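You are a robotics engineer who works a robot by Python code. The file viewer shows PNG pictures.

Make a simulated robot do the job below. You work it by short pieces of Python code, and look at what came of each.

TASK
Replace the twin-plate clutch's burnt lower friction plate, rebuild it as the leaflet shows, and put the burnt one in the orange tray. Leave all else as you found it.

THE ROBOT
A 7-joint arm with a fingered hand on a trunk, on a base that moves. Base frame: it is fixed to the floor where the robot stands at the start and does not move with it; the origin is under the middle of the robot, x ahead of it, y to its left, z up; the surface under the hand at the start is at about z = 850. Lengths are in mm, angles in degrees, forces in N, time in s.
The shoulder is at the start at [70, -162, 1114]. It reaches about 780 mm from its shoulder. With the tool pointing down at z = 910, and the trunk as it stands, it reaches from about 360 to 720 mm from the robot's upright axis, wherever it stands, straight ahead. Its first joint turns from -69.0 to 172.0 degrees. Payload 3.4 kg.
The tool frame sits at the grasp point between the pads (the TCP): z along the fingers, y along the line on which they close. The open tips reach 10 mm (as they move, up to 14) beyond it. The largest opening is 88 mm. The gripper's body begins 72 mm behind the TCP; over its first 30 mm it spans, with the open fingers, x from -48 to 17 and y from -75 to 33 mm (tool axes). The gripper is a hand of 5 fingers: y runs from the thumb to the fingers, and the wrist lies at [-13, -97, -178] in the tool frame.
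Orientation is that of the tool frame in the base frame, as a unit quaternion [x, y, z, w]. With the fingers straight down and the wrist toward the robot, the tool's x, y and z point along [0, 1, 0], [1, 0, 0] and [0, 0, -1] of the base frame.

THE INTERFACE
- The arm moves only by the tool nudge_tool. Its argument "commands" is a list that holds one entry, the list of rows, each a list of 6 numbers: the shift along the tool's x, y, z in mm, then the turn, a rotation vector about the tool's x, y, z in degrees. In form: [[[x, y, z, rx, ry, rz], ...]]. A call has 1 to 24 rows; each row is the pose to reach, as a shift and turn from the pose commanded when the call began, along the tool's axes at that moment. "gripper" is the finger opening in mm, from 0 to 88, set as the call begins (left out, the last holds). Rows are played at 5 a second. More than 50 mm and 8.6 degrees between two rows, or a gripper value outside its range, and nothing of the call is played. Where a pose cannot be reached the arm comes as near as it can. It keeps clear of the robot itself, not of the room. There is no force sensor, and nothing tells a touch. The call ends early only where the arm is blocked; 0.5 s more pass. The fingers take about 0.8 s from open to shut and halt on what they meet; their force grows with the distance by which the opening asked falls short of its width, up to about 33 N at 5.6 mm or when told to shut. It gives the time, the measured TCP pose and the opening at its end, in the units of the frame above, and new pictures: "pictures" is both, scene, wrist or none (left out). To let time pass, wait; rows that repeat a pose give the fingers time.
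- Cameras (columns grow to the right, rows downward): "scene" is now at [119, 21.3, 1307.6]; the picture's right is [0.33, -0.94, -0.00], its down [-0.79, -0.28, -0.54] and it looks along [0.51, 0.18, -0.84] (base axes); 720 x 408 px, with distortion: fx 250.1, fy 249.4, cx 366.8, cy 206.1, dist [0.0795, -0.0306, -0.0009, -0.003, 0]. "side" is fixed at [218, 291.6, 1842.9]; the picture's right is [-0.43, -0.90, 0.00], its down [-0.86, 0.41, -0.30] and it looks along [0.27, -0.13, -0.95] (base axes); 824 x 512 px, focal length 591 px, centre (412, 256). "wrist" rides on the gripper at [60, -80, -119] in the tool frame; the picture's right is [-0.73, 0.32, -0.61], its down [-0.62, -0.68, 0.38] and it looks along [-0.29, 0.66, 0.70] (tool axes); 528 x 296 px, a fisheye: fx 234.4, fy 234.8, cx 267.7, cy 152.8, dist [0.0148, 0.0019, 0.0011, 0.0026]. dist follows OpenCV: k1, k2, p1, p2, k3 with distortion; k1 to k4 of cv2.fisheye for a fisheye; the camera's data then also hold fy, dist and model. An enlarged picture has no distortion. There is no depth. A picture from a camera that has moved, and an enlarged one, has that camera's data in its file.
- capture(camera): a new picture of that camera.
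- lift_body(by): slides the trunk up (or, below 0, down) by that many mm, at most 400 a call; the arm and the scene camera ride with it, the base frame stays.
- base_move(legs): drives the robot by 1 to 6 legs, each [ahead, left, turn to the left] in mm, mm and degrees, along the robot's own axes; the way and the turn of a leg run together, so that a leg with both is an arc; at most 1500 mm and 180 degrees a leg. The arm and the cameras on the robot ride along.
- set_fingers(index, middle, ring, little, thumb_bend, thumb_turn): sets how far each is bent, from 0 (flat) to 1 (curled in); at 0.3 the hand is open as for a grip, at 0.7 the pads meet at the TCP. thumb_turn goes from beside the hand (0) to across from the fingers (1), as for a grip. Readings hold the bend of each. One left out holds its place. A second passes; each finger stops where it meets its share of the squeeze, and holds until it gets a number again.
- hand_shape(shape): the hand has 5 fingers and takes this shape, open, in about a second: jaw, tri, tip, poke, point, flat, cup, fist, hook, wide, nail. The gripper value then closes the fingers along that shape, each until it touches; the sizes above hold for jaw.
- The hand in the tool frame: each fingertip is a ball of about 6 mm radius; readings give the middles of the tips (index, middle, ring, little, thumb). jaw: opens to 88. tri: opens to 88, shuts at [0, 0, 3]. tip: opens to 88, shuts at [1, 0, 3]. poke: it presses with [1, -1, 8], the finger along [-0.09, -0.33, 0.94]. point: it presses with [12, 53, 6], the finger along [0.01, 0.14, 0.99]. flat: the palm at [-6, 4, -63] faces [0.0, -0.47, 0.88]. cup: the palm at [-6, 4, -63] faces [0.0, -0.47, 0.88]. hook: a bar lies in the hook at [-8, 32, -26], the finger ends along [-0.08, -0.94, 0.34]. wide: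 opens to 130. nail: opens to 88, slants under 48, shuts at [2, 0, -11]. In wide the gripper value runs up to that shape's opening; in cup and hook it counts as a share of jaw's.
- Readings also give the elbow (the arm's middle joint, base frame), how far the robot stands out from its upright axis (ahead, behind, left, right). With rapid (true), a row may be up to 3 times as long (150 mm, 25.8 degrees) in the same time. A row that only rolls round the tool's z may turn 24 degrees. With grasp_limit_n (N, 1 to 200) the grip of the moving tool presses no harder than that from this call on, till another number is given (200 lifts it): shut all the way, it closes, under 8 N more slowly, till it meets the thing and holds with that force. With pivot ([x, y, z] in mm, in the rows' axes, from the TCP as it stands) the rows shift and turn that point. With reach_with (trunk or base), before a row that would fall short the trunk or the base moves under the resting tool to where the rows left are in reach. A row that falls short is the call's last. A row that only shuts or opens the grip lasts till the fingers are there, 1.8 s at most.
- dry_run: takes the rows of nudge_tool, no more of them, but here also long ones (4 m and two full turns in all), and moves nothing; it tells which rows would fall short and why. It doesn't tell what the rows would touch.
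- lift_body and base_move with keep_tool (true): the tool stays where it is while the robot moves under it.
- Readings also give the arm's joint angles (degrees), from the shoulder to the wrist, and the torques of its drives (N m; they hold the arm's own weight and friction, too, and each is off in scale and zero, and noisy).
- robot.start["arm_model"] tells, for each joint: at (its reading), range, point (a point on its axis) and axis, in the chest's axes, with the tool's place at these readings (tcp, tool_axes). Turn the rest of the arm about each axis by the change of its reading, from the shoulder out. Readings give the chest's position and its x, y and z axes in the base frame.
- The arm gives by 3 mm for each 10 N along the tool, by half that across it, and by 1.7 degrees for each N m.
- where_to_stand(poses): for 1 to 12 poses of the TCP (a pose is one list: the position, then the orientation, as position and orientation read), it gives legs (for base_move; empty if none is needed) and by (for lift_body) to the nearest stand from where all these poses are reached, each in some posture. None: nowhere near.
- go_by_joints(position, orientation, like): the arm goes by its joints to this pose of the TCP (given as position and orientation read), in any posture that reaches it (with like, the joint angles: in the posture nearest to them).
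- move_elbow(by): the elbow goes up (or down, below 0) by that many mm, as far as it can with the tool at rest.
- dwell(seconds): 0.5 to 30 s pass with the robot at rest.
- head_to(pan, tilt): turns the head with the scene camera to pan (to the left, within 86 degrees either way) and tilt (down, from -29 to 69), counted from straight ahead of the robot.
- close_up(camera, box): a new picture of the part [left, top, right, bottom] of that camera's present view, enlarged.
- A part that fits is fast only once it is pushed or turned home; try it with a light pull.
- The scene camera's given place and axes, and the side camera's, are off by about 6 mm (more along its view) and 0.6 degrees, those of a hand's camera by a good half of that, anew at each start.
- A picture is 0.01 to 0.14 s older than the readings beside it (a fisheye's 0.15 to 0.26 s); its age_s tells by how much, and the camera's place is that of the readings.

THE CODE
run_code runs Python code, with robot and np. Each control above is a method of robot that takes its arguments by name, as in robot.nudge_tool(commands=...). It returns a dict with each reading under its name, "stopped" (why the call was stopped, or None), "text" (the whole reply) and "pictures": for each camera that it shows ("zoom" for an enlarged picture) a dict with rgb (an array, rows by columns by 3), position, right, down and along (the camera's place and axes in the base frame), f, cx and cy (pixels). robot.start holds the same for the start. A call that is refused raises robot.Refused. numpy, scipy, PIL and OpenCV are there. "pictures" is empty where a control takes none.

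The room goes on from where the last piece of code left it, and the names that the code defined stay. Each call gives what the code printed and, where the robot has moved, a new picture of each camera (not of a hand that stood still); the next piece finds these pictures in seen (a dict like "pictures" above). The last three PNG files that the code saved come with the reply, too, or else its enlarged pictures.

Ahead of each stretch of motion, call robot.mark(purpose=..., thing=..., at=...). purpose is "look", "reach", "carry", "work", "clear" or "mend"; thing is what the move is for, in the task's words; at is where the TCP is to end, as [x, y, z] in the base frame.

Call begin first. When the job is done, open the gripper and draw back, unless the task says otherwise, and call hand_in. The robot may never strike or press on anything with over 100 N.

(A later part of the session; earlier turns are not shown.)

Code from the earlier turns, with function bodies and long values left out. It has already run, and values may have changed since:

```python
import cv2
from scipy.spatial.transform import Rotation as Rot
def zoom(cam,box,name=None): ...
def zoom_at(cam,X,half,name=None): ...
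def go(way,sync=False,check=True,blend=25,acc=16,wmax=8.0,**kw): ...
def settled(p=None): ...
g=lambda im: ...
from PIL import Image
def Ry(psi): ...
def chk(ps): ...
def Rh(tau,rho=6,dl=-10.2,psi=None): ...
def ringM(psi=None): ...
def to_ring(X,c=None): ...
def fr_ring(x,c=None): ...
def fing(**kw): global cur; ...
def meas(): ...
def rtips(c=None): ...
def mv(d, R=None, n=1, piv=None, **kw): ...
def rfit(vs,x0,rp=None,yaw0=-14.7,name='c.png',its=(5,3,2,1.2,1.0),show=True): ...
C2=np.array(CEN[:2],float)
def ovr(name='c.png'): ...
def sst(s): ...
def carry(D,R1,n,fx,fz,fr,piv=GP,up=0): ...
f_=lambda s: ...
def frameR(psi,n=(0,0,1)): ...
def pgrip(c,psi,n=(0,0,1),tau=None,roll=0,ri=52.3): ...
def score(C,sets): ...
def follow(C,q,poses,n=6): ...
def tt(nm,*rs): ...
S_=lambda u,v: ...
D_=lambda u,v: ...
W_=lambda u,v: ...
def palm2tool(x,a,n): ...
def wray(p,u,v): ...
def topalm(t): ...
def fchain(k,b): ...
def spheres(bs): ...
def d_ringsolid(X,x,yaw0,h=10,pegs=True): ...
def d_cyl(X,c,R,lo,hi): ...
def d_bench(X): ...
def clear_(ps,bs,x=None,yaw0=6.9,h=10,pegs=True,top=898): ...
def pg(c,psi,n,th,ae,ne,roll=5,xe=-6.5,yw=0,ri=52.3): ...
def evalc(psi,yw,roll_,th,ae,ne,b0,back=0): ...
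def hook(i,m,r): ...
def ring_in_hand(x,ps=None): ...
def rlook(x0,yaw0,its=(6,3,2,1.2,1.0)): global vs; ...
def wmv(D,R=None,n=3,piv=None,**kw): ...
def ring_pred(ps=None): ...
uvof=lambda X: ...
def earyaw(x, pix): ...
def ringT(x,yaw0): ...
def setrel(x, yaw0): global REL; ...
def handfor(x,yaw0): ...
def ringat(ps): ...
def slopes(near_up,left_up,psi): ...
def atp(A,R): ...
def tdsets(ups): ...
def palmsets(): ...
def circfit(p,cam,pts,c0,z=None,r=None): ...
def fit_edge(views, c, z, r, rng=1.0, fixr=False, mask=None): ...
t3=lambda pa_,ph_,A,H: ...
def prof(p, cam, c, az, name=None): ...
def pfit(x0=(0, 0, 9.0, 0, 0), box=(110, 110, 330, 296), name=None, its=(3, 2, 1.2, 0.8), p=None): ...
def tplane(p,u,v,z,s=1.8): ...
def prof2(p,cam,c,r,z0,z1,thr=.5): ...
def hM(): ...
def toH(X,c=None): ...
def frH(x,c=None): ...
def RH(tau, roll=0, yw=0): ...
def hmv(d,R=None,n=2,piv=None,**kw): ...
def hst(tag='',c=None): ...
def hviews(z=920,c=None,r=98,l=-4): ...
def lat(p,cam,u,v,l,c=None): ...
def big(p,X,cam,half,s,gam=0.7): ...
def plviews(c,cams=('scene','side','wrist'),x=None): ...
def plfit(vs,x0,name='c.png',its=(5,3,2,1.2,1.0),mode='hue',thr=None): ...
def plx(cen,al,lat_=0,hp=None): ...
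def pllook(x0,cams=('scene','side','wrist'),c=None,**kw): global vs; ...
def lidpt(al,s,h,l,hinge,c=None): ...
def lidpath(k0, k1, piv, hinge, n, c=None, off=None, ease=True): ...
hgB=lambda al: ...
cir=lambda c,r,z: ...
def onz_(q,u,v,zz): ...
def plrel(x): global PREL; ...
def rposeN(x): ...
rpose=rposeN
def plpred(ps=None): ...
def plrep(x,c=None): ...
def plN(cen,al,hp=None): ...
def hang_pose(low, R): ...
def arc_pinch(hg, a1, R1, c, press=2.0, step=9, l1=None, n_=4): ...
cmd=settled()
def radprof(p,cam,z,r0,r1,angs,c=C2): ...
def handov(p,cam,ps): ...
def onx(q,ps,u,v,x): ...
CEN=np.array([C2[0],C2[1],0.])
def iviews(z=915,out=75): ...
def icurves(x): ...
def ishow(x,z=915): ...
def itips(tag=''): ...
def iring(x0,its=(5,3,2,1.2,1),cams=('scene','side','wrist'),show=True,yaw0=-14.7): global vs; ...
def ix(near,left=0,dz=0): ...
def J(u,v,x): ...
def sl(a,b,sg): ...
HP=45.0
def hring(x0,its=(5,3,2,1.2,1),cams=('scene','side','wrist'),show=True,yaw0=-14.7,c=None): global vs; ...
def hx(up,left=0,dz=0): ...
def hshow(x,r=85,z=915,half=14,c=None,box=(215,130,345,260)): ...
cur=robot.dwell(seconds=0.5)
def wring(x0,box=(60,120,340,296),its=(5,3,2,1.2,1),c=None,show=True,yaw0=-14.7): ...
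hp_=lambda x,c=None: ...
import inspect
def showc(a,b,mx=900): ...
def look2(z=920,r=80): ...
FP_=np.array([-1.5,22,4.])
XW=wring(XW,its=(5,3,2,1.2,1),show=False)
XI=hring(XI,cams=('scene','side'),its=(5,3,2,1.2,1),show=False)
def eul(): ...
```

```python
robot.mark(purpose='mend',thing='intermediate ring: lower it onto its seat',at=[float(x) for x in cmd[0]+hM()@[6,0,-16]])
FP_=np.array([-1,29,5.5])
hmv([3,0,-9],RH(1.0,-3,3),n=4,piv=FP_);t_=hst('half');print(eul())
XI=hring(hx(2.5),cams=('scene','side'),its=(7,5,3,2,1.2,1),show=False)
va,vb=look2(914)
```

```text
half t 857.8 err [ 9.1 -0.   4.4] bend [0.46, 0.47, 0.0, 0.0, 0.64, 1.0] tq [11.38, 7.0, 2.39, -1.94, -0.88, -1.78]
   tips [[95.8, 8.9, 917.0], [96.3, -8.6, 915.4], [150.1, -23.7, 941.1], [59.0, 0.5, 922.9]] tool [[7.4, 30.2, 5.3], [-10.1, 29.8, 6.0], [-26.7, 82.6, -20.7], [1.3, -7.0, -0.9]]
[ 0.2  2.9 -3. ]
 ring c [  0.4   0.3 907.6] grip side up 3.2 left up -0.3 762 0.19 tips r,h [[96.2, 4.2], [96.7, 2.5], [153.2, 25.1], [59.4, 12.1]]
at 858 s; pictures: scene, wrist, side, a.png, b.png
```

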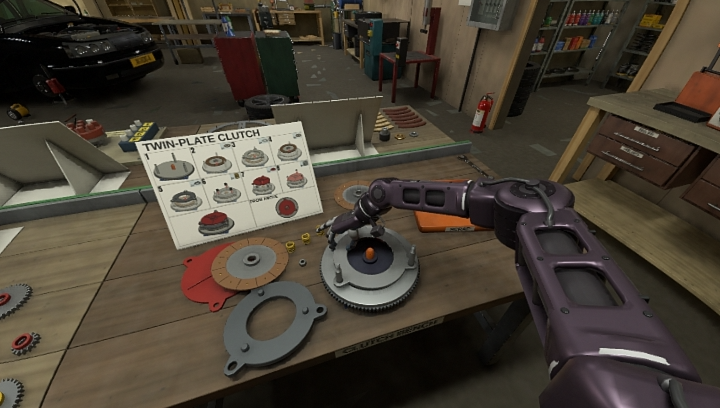

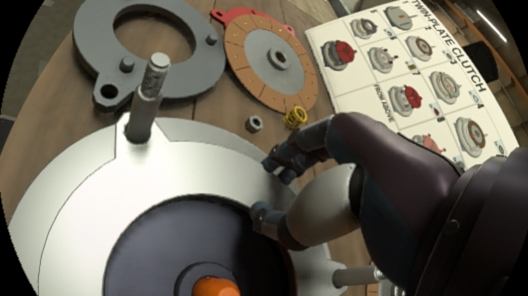

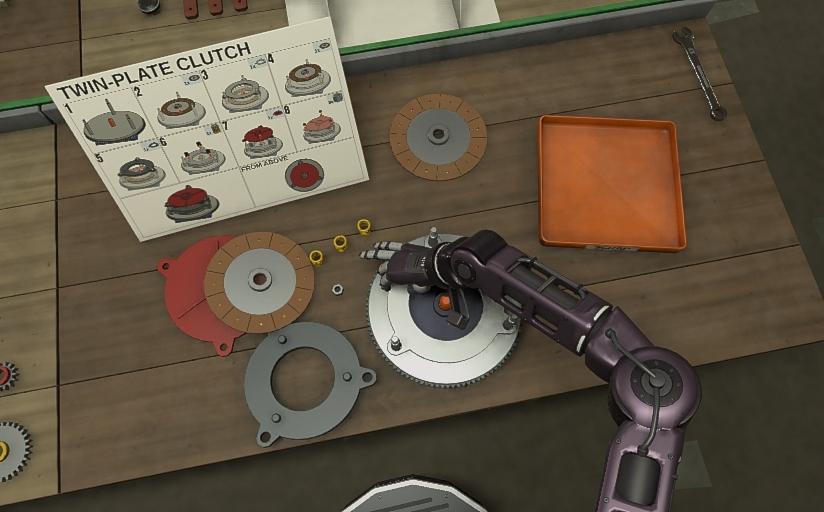

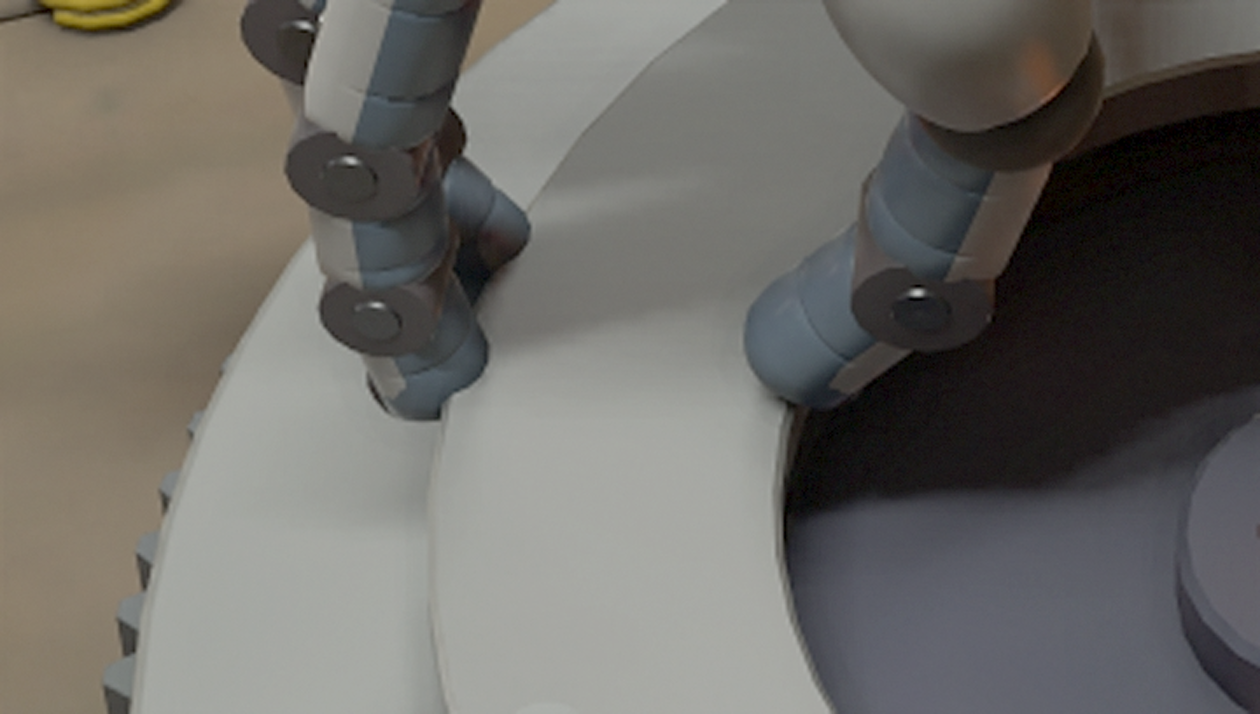

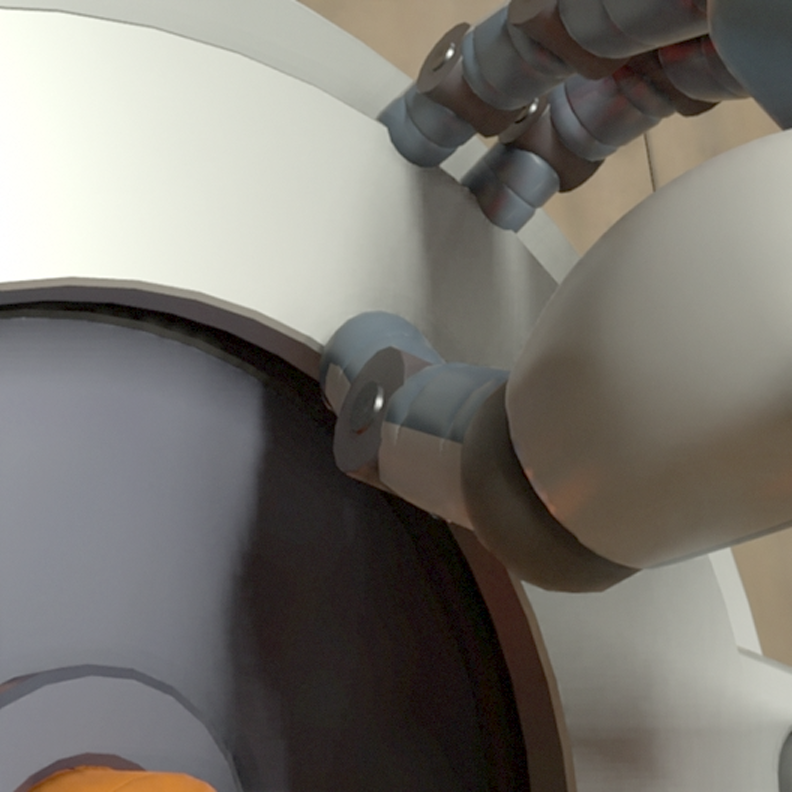

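```python
hmv([9,0,-12],RH(4.0,-3,3),n=5,piv=FP_);t_=hst('seated')
XI=hring(hx(0.3),cams=('scene','side'),its=(7,5,3,2,1.2,1),show=False)
fing(index=0.43,middle=0.47,ring=0.475,little=0.0,thumb_bend=0.48,thumb_turn=1.0);t_=hst('open')
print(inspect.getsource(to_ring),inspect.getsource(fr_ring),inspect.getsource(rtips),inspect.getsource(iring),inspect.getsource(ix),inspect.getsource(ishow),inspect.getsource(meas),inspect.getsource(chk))
```

```text
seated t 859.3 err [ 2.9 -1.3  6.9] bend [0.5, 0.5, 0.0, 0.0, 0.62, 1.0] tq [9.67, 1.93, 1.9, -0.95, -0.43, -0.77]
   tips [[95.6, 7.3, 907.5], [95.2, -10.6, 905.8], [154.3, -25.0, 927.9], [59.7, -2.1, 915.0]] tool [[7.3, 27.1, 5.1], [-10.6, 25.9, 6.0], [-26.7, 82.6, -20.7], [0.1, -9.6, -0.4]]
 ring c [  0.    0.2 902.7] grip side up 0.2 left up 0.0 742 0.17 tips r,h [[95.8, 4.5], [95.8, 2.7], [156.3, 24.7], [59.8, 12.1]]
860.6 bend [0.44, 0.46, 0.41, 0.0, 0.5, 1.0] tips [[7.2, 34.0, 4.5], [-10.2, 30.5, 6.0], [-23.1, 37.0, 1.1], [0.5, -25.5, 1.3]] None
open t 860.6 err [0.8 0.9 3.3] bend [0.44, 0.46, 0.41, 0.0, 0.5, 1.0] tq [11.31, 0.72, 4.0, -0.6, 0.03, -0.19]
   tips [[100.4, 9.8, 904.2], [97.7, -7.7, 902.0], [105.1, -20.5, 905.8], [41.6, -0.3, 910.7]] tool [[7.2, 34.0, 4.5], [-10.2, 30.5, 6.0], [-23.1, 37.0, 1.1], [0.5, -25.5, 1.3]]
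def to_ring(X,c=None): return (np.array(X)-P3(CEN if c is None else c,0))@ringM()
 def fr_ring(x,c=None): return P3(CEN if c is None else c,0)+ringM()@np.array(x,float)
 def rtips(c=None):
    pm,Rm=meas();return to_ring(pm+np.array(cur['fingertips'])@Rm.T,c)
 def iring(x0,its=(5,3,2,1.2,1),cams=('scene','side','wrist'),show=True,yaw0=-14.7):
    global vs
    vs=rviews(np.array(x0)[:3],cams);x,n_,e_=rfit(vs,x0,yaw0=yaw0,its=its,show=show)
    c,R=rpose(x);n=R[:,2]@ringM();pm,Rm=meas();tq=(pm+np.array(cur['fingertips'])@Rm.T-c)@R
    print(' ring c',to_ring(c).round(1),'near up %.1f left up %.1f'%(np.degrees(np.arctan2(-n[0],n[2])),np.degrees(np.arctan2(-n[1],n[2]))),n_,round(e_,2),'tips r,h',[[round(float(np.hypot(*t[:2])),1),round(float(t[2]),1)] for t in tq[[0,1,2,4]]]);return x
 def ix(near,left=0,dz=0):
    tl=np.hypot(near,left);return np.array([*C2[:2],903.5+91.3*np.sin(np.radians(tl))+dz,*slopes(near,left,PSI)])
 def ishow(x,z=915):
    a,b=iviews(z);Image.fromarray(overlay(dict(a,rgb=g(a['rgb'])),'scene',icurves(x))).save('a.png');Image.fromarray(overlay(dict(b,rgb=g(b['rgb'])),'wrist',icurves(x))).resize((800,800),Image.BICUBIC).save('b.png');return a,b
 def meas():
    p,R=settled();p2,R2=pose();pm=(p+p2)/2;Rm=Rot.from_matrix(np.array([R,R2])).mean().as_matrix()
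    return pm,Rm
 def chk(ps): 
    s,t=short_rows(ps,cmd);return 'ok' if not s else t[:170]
at 861 s; pictures: scene, wrist, side, 3394_zoom.png, 3396_zoom.png
```

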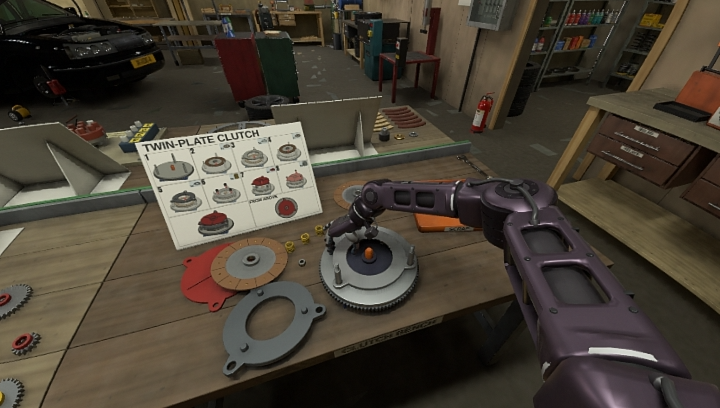

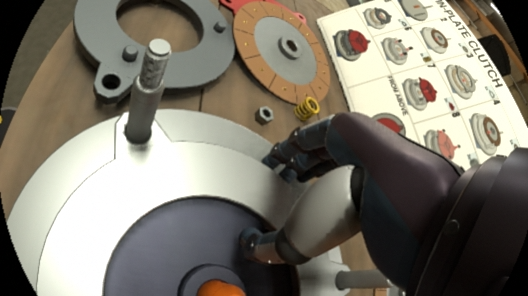

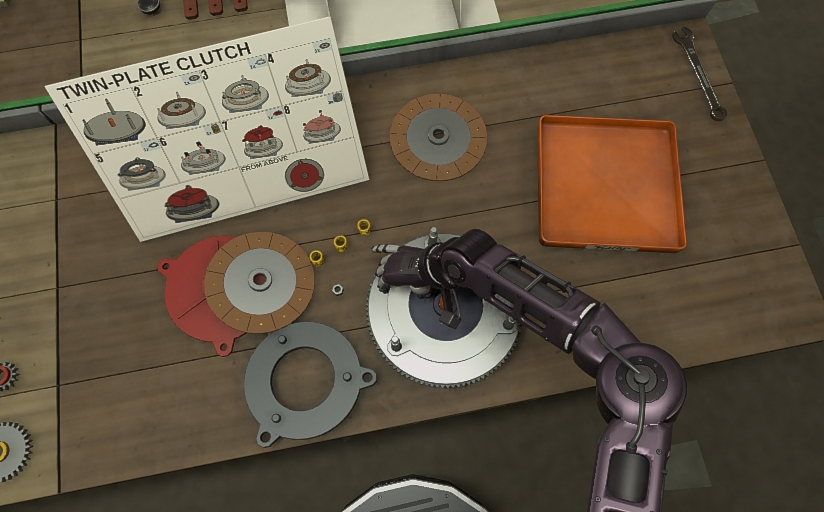

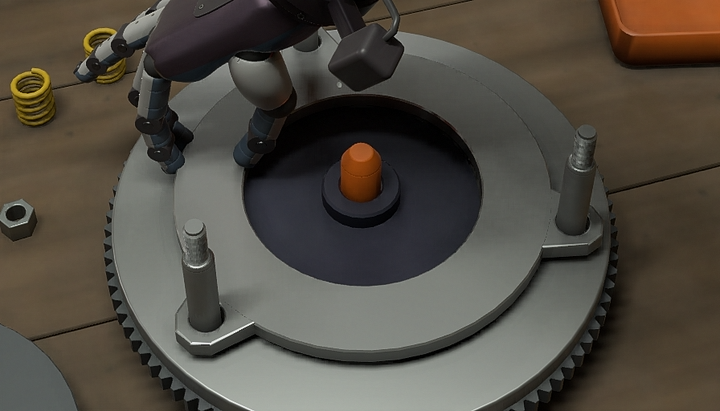

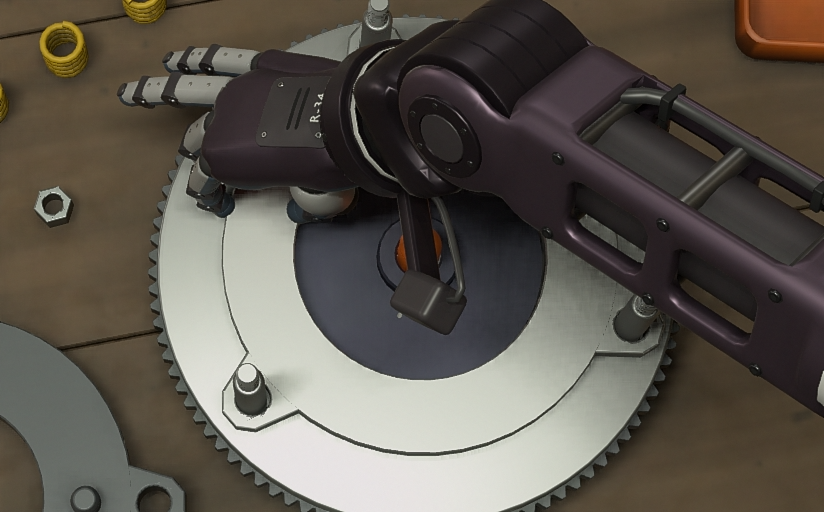

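```python
R_=Rh(-6.0,5.0);TT=np.array([0.5,-29,3.]);Pn=fr_ring([104,0,905.5])-R_@TT
robot.mark(purpose='mend',thing='intermediate ring: thumb on its near rim, fingers in its bore',at=[float(x) for x in Pn])
ok=go([(cmd[0]+hM()@[6,0,16],RH(3,-2,2),10,8),(cmd[0]+hM()@[0,0,62],RH(0,-2,0),25,25),(Pn+[5,5,58],Rh(-5,5,-16),35,25),(Pn+[0,0,14],R_,16)],acc=10)
t_=itips('hover');print(CEN,C2)
va,vb=ishow(ix(0),910)
```

```text
t 864.0 tcp [319.47 163.18 929.23] yaw 2.4 tilt [6.34 4.1 ] err [-0.14 -1.44  3.36] (end [-0.81 -0.01  1.53] ) gap 51.1 q [87.4, 64.2, -114.7, 125.9, 28.2, -44.5, 76.0] tq [8.09, -0.65, 5.57, 0.58, -0.31, 0.05, 0.03]
hover t 864.0 tau/rho/dl [ -5.7   4.9 -10.4] err [ 0.4 -0.8  2.4] bend [0.43, 0.49, 0.47, 0.0, 0.48, 1.0] tq [8.09, -0.65, 5.57, 0.58, -0.31, 0.05, 0.03]
   tips [[42.4, 14.9, 928.9], [47.9, -0.7, 924.7], [40.5, -13.1, 930.0], [106.3, -1.8, 923.0]] tool [[4.8, 35.2, 3.8], [-9.7, 26.5, 6.0], [-22.9, 32.1, 0.4], [0.0, -30.9, 1.8]]
[394.14 149.73   0.  ] [394.14 149.73]
at 864 s; pictures: scene, wrist, side, a.png, b.png
```

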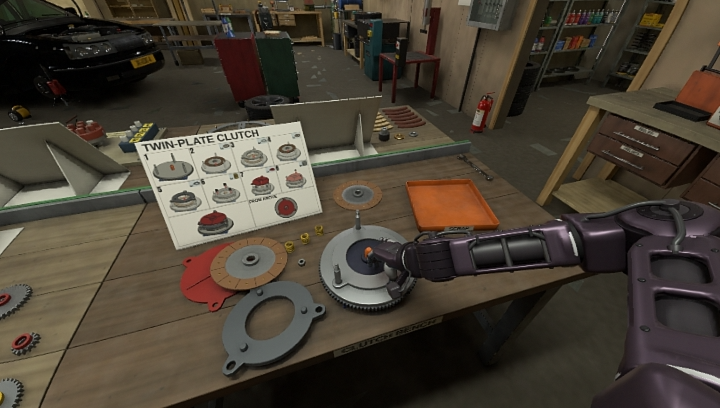

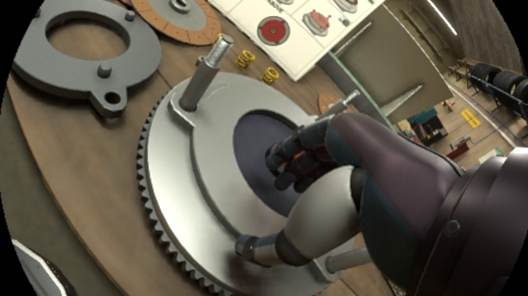

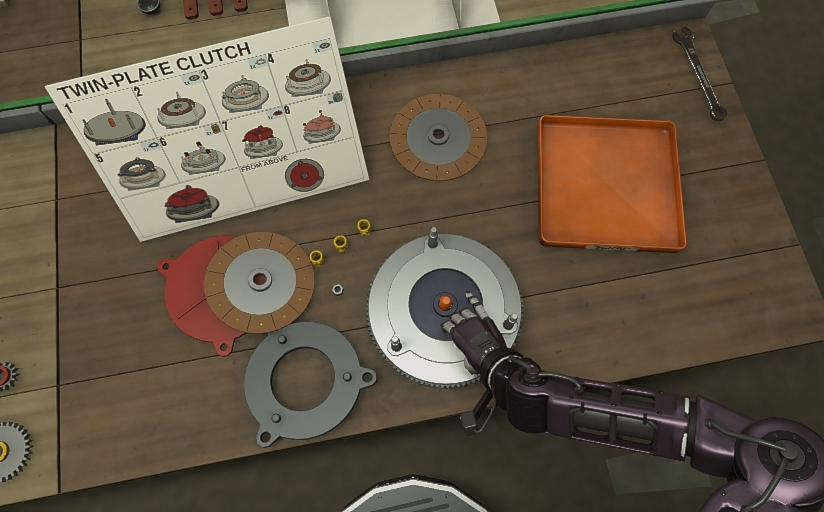

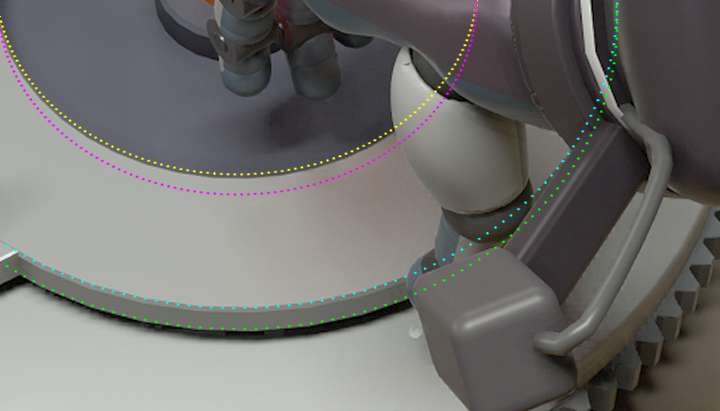

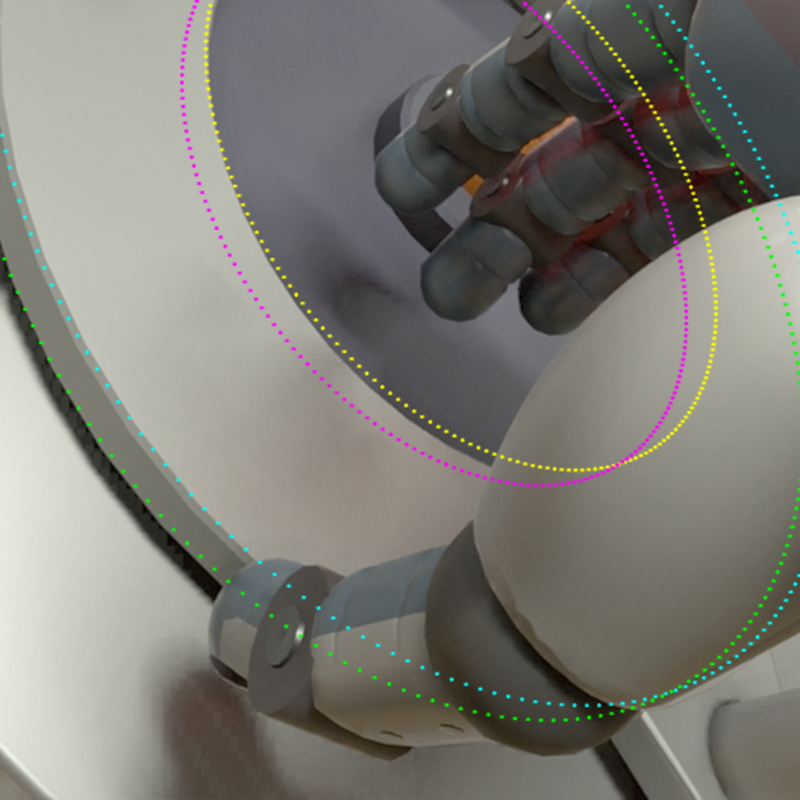

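```python
TT=np.array(cur['fingertips'][4])
mv([102.3-t_[3+1,0],-t_[4,1],909-t_[4,2]],Rh(-9.5,5.0),n=4,piv=TT);t_=itips('near')
mv([(102.0-t_[4,0])*.7,-t_[4,1]*.5,904.8-t_[4,2]],n=2);t_=itips('down')
def nlook(z=912,r=85,box=(200,140,330,280)):
    p=zoom_at('scene',fr_ring([r-15,0,z]),20);Image.fromarray(cv2.resize(g(p['rgb']),(1260,714),interpolation=cv2.INTER_CUBIC)).save('a.png')
    w=zoom('wrist',list(box));Image.fromarray(cv2.resize(g(w['rgb']),None,fx=1.5,fy=1.5,interpolation=cv2.INTER_CUBIC)).save('b.png');return p,w
def nring(x0,box=(120,60,340,296),its=(5,3,2,1.2,1),show=False,yaw0=-14.7,c=None):
    p=zoom('wrist',list(box));x,n_,e_=rfit([('wrist',p)],x0,yaw0=yaw0,its=its,show=show);cc,R=rpose(x);n=R[:,2]@ringM();pm,Rm=settled(p);tq=(pm+np.array(cur['fingertips'])@Rm.T-cc)@R
    print(' wrist: c',to_ring(cc,c).round(1),'near up %.1f left up %.1f'%(np.degrees(np.arctan2(-n[0],n[2])),np.degrees(np.arctan2(-n[1],n[2]))),n_,round(e_,2),'tips r,h',[[round(float(np.hypot(*t[:2])),1),round(float(t[2]),1)] for t in tq[[0,1,2,4]]]);return x
XW=nring(ix(0),show=True);va,vb=nlook()
```

```text
near t 865.3 tau/rho/dl [ -9.4   4.8 -10.5] err [1.1 0.8 0.2] bend [0.43, 0.49, 0.47, 0.0, 0.48, 1.0] tq [8.08, -0.17, 5.4, 0.74, -0.35, 0.11, 0.04]
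   tips [[39.6, 18.4, 916.6], [44.9, 2.8, 912.1], [37.8, -9.6, 918.0], [103.0, 1.5, 906.7]] tool [[4.8, 35.2, 3.8], [-9.7, 26.5, 6.0], [-22.9, 32.1, 0.4], [0.0, -30.9, 1.8]]
down t 866.1 tau/rho/dl [ -9.4   4.9 -10.5] err [-0.2 -1.   1.3] bend [0.43, 0.49, 0.47, 0.0, 0.48, 1.0] tq [8.16, 1.04, 5.2, 0.58, -0.28, 0.18, -0.06]
   tips [[37.7, 15.9, 915.8], [42.9, 0.3, 911.3], [35.9, -12.1, 917.1], [101.0, -1.0, 905.9]] tool [[4.8, 35.2, 3.8], [-9.7, 26.5, 6.0], [-22.9, 32.1, 0.4], [0.0, -30.9, 1.8]]
 wrist: c [  1.6  -3.1 901.8] near up 0.9 left up 0.8 276 0.16 tips r,h [[40.1, 13.2], [41.1, 8.8], [35.5, 14.9], [99.0, 2.4]]
at 866 s; pictures: scene, wrist, side, c.png, a.png, b.png
```

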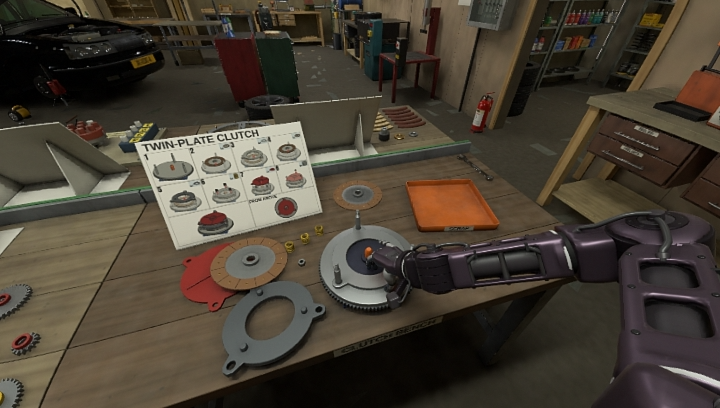

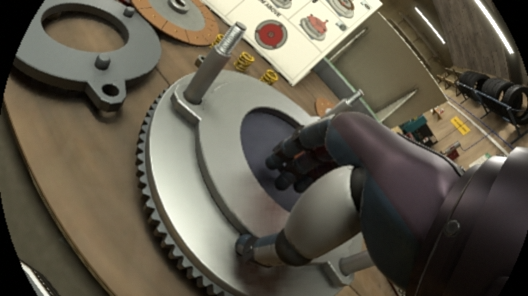

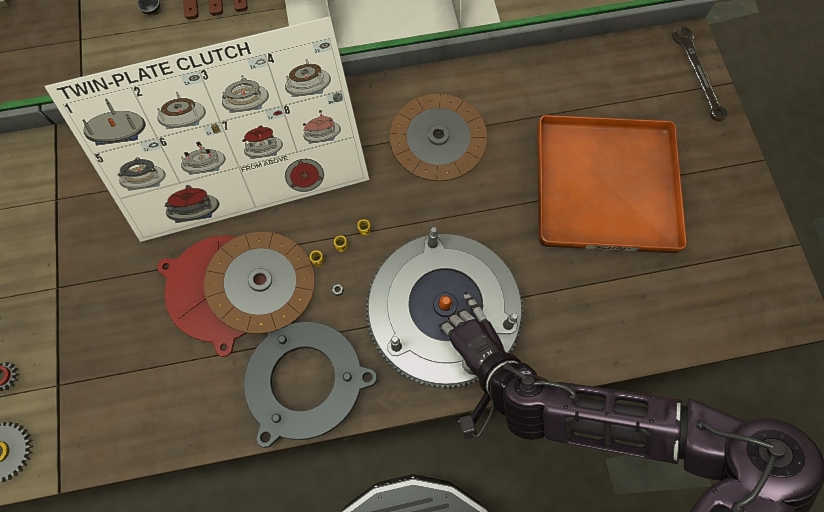

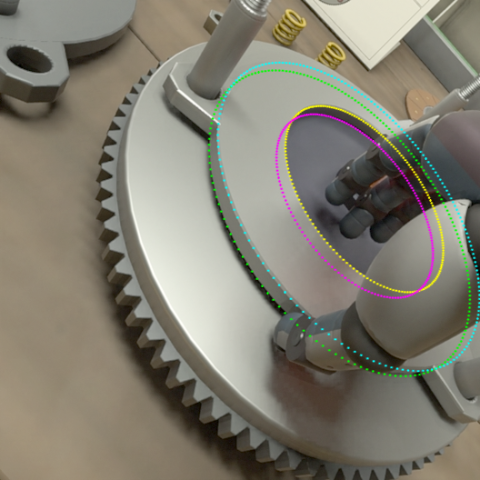

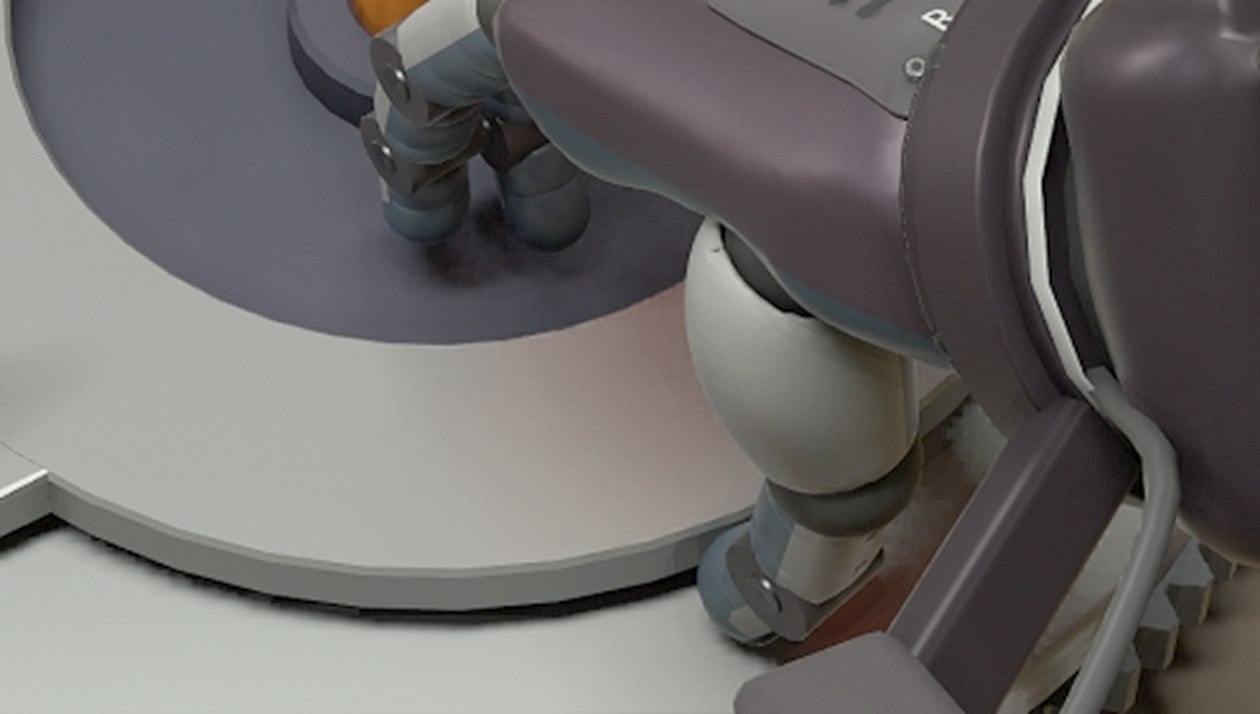

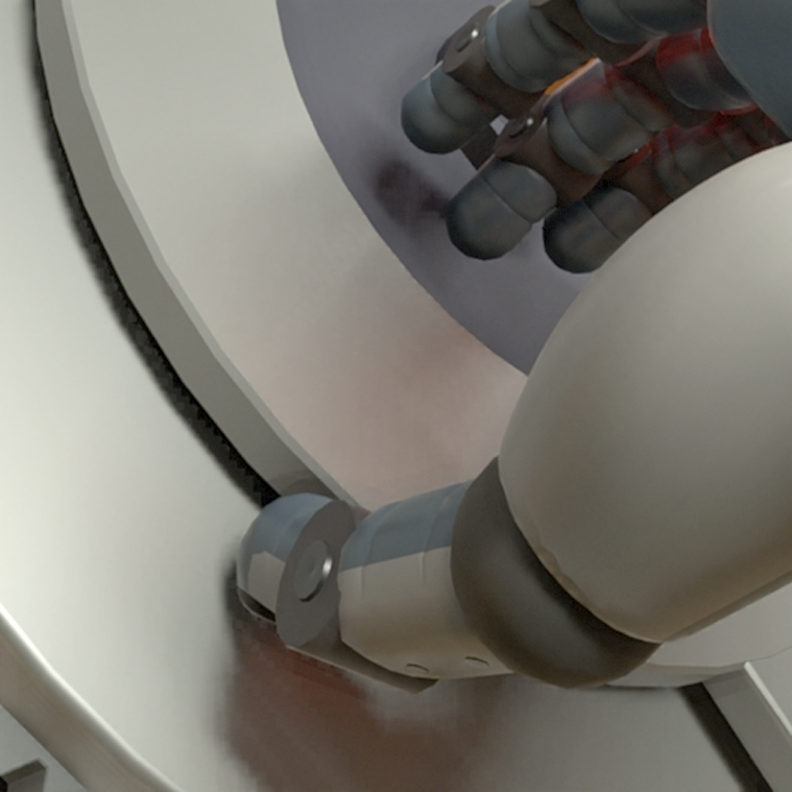

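```python
mv([-1,0,-0.8],n=1)
fing(thumb_bend=0.95,thumb_turn=1.0)
cur=robot.dwell(seconds=0.5);t_=itips('press');XW=nring(ix(0));va,vb=nlook()
```

```text
867.6 bend [0.43, 0.49, 0.47, 0.0, 0.59, 1.0] tips [[4.8, 35.2, 3.8], [-9.7, 26.5, 6.0], [-22.9, 32.1, 0.4], [-1.3, -17.6, 2.5]] None
press t 868.1 tau/rho/dl [ -8.9   5.  -10.4] err [9.2 0.6 0.1] bend [0.43, 0.49, 0.47, 0.0, 0.6, 1.0] tq [15.51, 0.13, 11.31, -3.48, -2.58, -0.26, -0.07]
   tips [[46.0, 17.4, 913.5], [51.4, 1.8, 909.1], [44.3, -10.6, 914.8], [97.6, 0.1, 905.6]] tool [[4.8, 35.2, 3.8], [-9.7, 26.5, 6.0], [-22.9, 32.1, 0.4], [-2.8, -19.2, 2.2]]
 wrist: c [  2.7  -1.2 903.5] near up 0.7 left up -0.3 259 0.09 tips r,h [[47.1, 9.4], [48.7, 4.8], [42.7, 10.5], [94.8, 0.7]]
at 868 s; pictures: scene, wrist, side, a.png, b.png
```

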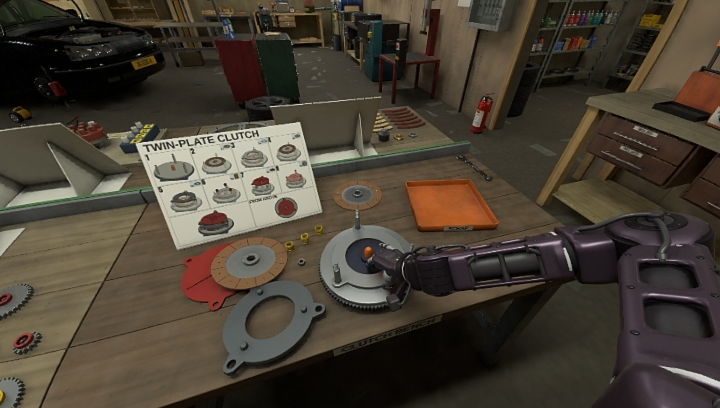

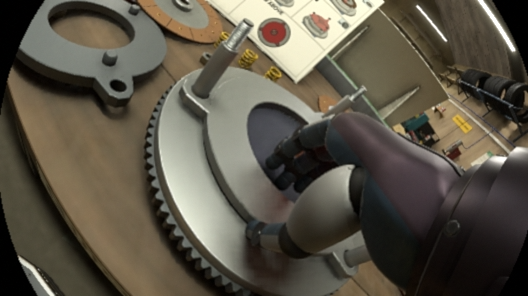

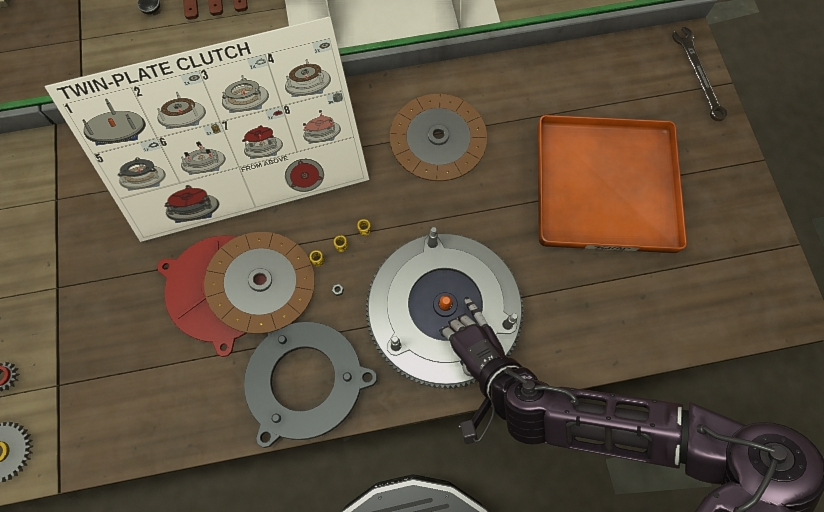

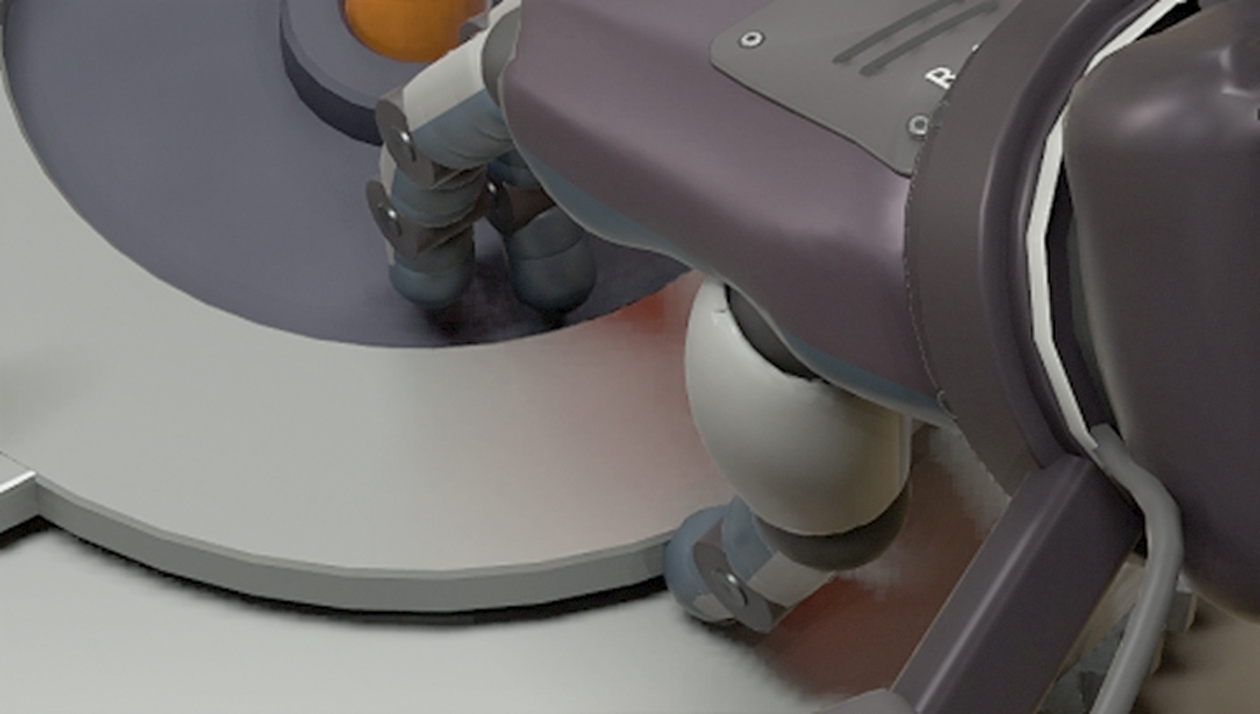

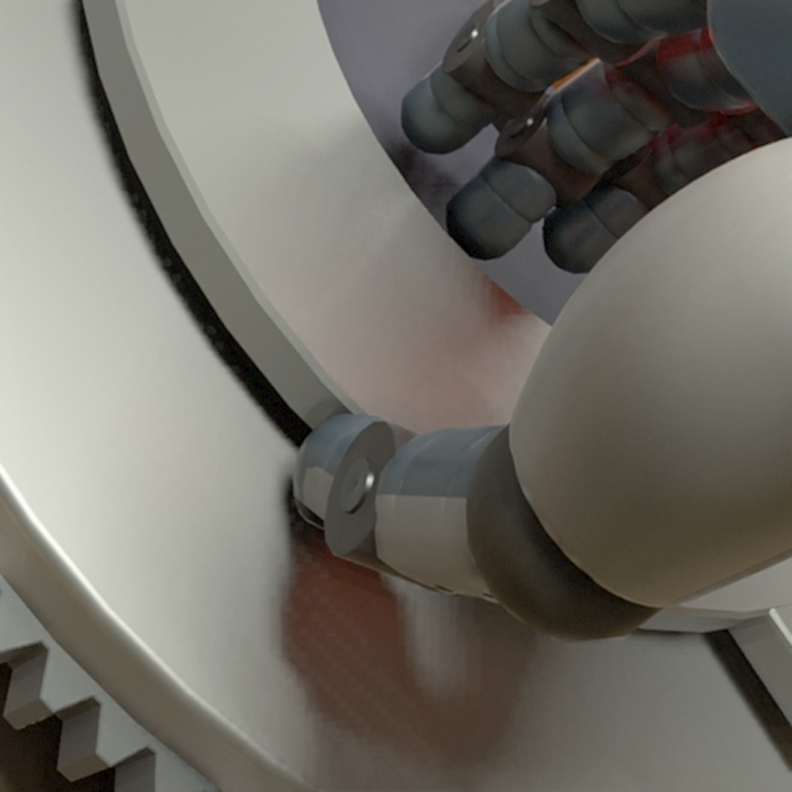

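```python
robot.mark(purpose='work',thing='intermediate ring: raise its near side and get the fingers under its inner edge',at=[float(x) for x in cmd[0]+[0,0,13]])
MT=np.array(cur['fingertips'][1])
mv([-1.5,0,2.5],Rh(0.5,5.0),n=4,piv=MT);t_=itips('half')
XW=nring(ix(2.3),its=(7,4,2,1.2,1));XI=iring(ix(2.3),cams=('scene','side'),its=(7,4,2,1.2,1),show=False);va,vb=nlook()
```

```text
half t 869.4 tau/rho/dl [  0.5   4.8 -10.4] err [0.1 0.5 1.8] bend [0.43, 0.49, 0.47, 0.0, 0.87, 1.0] tq [9.48, -0.74, 5.18, 0.09, -0.18, 0.34, -0.01]
   tips [[34.8, 17.3, 917.1], [40.7, 1.7, 913.6], [32.8, -10.7, 918.1], [63.4, 4.1, 926.6]] tool [[4.8, 35.2, 3.8], [-9.7, 26.5, 6.0], [-22.9, 32.1, 0.4], [-2.2, 4.7, -6.5]]
 wrist: c [ -2.1  -1.3 912.9] near up 3.2 left up 0.3 245 0.16 tips r,h [[41.7, 2.1], [43.3, -1.6], [36.8, 3.4], [66.7, 10.1]]
 ring c [ -0.6   0.9 903.1] near up 0.4 left up 0.0 759 0.19 tips r,h [[39.1, 13.7], [41.4, 10.2], [35.5, 14.7], [64.3, 23.0]]
at 869 s; pictures: scene, wrist, side, a.png, b.png
```

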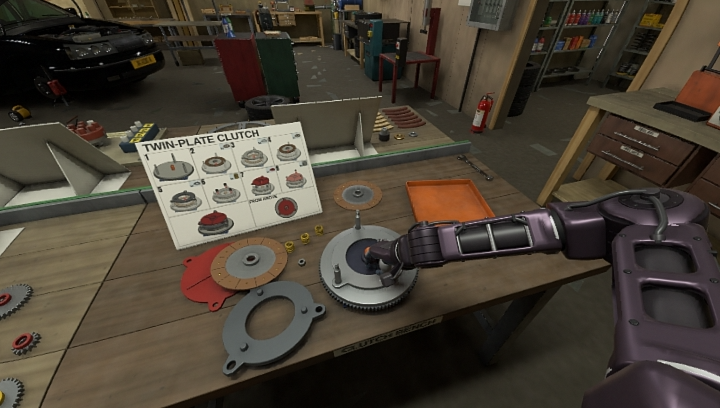

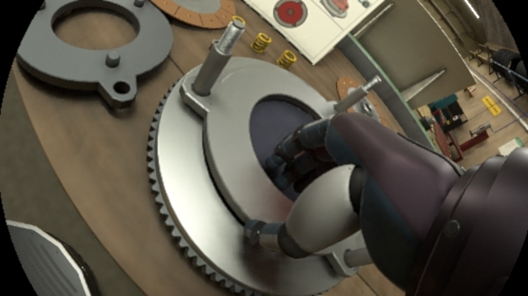

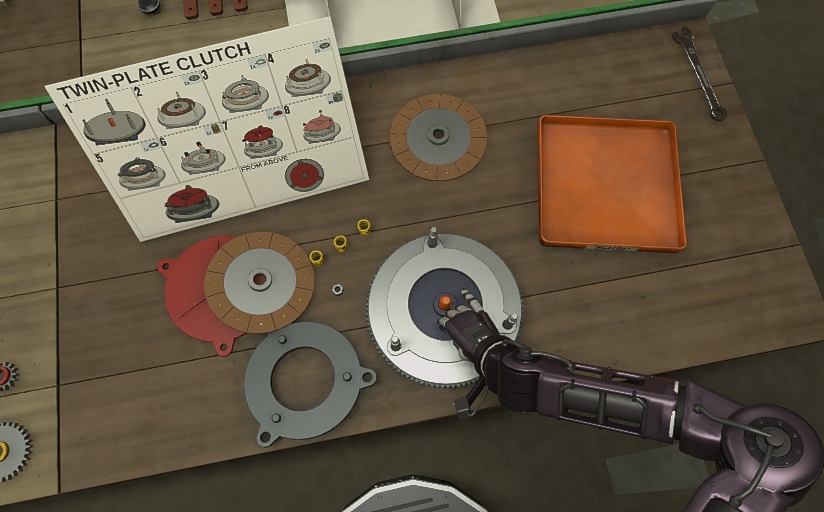

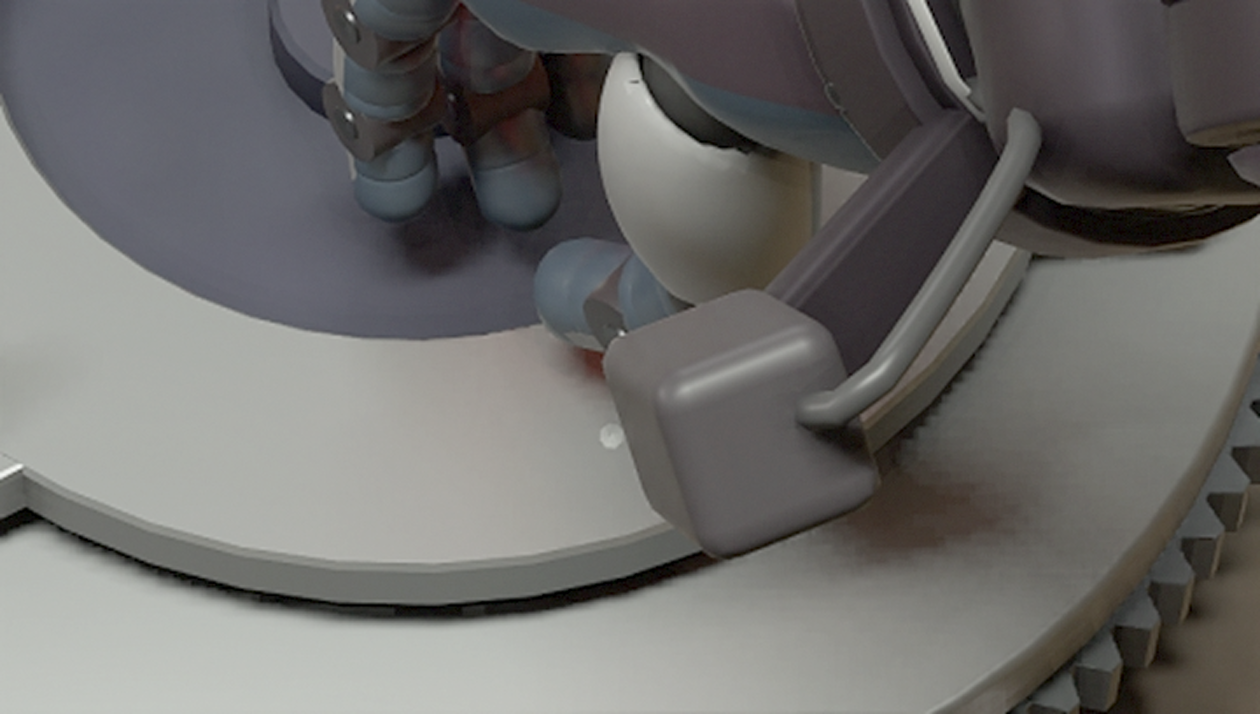

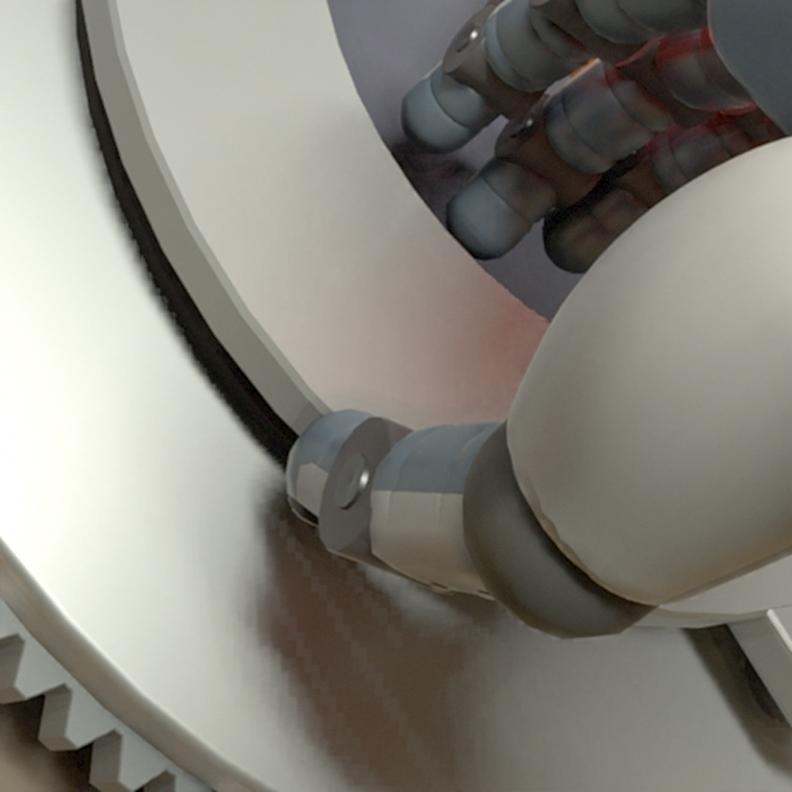

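```python
robot.mark(purpose='mend',thing='intermediate ring: pinch its near side again',at=[float(x) for x in cmd[0]+ringM()@[2,0,-7]])
mv([0,0,3],n=1)
fing(index=0.575,middle=0.615,ring=0.62,little=0.0,thumb_bend=0.43,thumb_turn=1.0)
t_=itips('open');F_=np.array(cur['fingertips'])
def rel(R):
    X=(F_@R.T)@ringM();return (X-X[1])[[0,2,4]].round(1).tolist()
for ta in(-3,-4.5,-6):
    for ro in(4,7,10): print(ta,ro,rel(Rh(ta,ro)))
```

```text
871.1 bend [0.57, 0.61, 0.62, 0.0, 0.44, 0.99] tips [[6.4, 20.3, 4.3], [-9.2, 16.1, 3.5], [-22.9, 15.4, 0.1], [-0.1, -35.8, 2.9]] None
open t 871.1 tau/rho/dl [  0.5   4.8 -10.5] err [0.8 0.2 1.3] bend [0.57, 0.61, 0.62, 0.0, 0.44, 0.99] tq [9.06, -0.67, 5.21, 0.44, -0.17, 0.25, -0.02]
   tips [[50.4, 15.9, 919.1], [51.7, -0.2, 918.6], [49.9, -14.0, 920.8], [104.4, -0.7, 919.6]] tool [[6.4, 20.3, 4.3], [-9.2, 16.1, 3.5], [-22.9, 15.4, 0.1], [-0.1, -35.8, 2.9]]
-3 4 [[-1.4, 16.1, 0.4], [-1.6, -13.8, 2.5], [52.6, -0.3, -2.2]]
-3 7 [[-1.3, 16.1, 1.2], [-1.6, -13.9, 1.8], [52.6, -0.3, -2.2]]
-3 10 [[-1.3, 16.0, 2.1], [-1.7, -14.0, 1.1], [52.6, -0.3, -2.2]]
-4.5 4 [[-1.3, 16.1, 0.4], [-1.5, -13.8, 2.6], [52.6, -0.3, -3.6]]
-4.5 7 [[-1.3, 16.1, 1.3], [-1.6, -13.9, 1.8], [52.6, -0.3, -3.6]]
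-4.5 10 [[-1.2, 16.0, 2.1], [-1.7, -14.0, 1.1], [52.6, -0.3, -3.6]]
-6 4 [[-1.3, 16.1, 0.5], [-1.5, -13.8, 2.6], [52.5, -0.3, -4.9]]
-6 7 [[-1.2, 16.1, 1.3], [-1.5, -13.9, 1.9], [52.5, -0.3, -4.9]]
-6 10 [[-1.2, 16.0, 2.1], [-1.6, -14.0, 1.2], [52.5, -0.3, -5.0]]
at 871 s; pictures: scene, wrist, side
```

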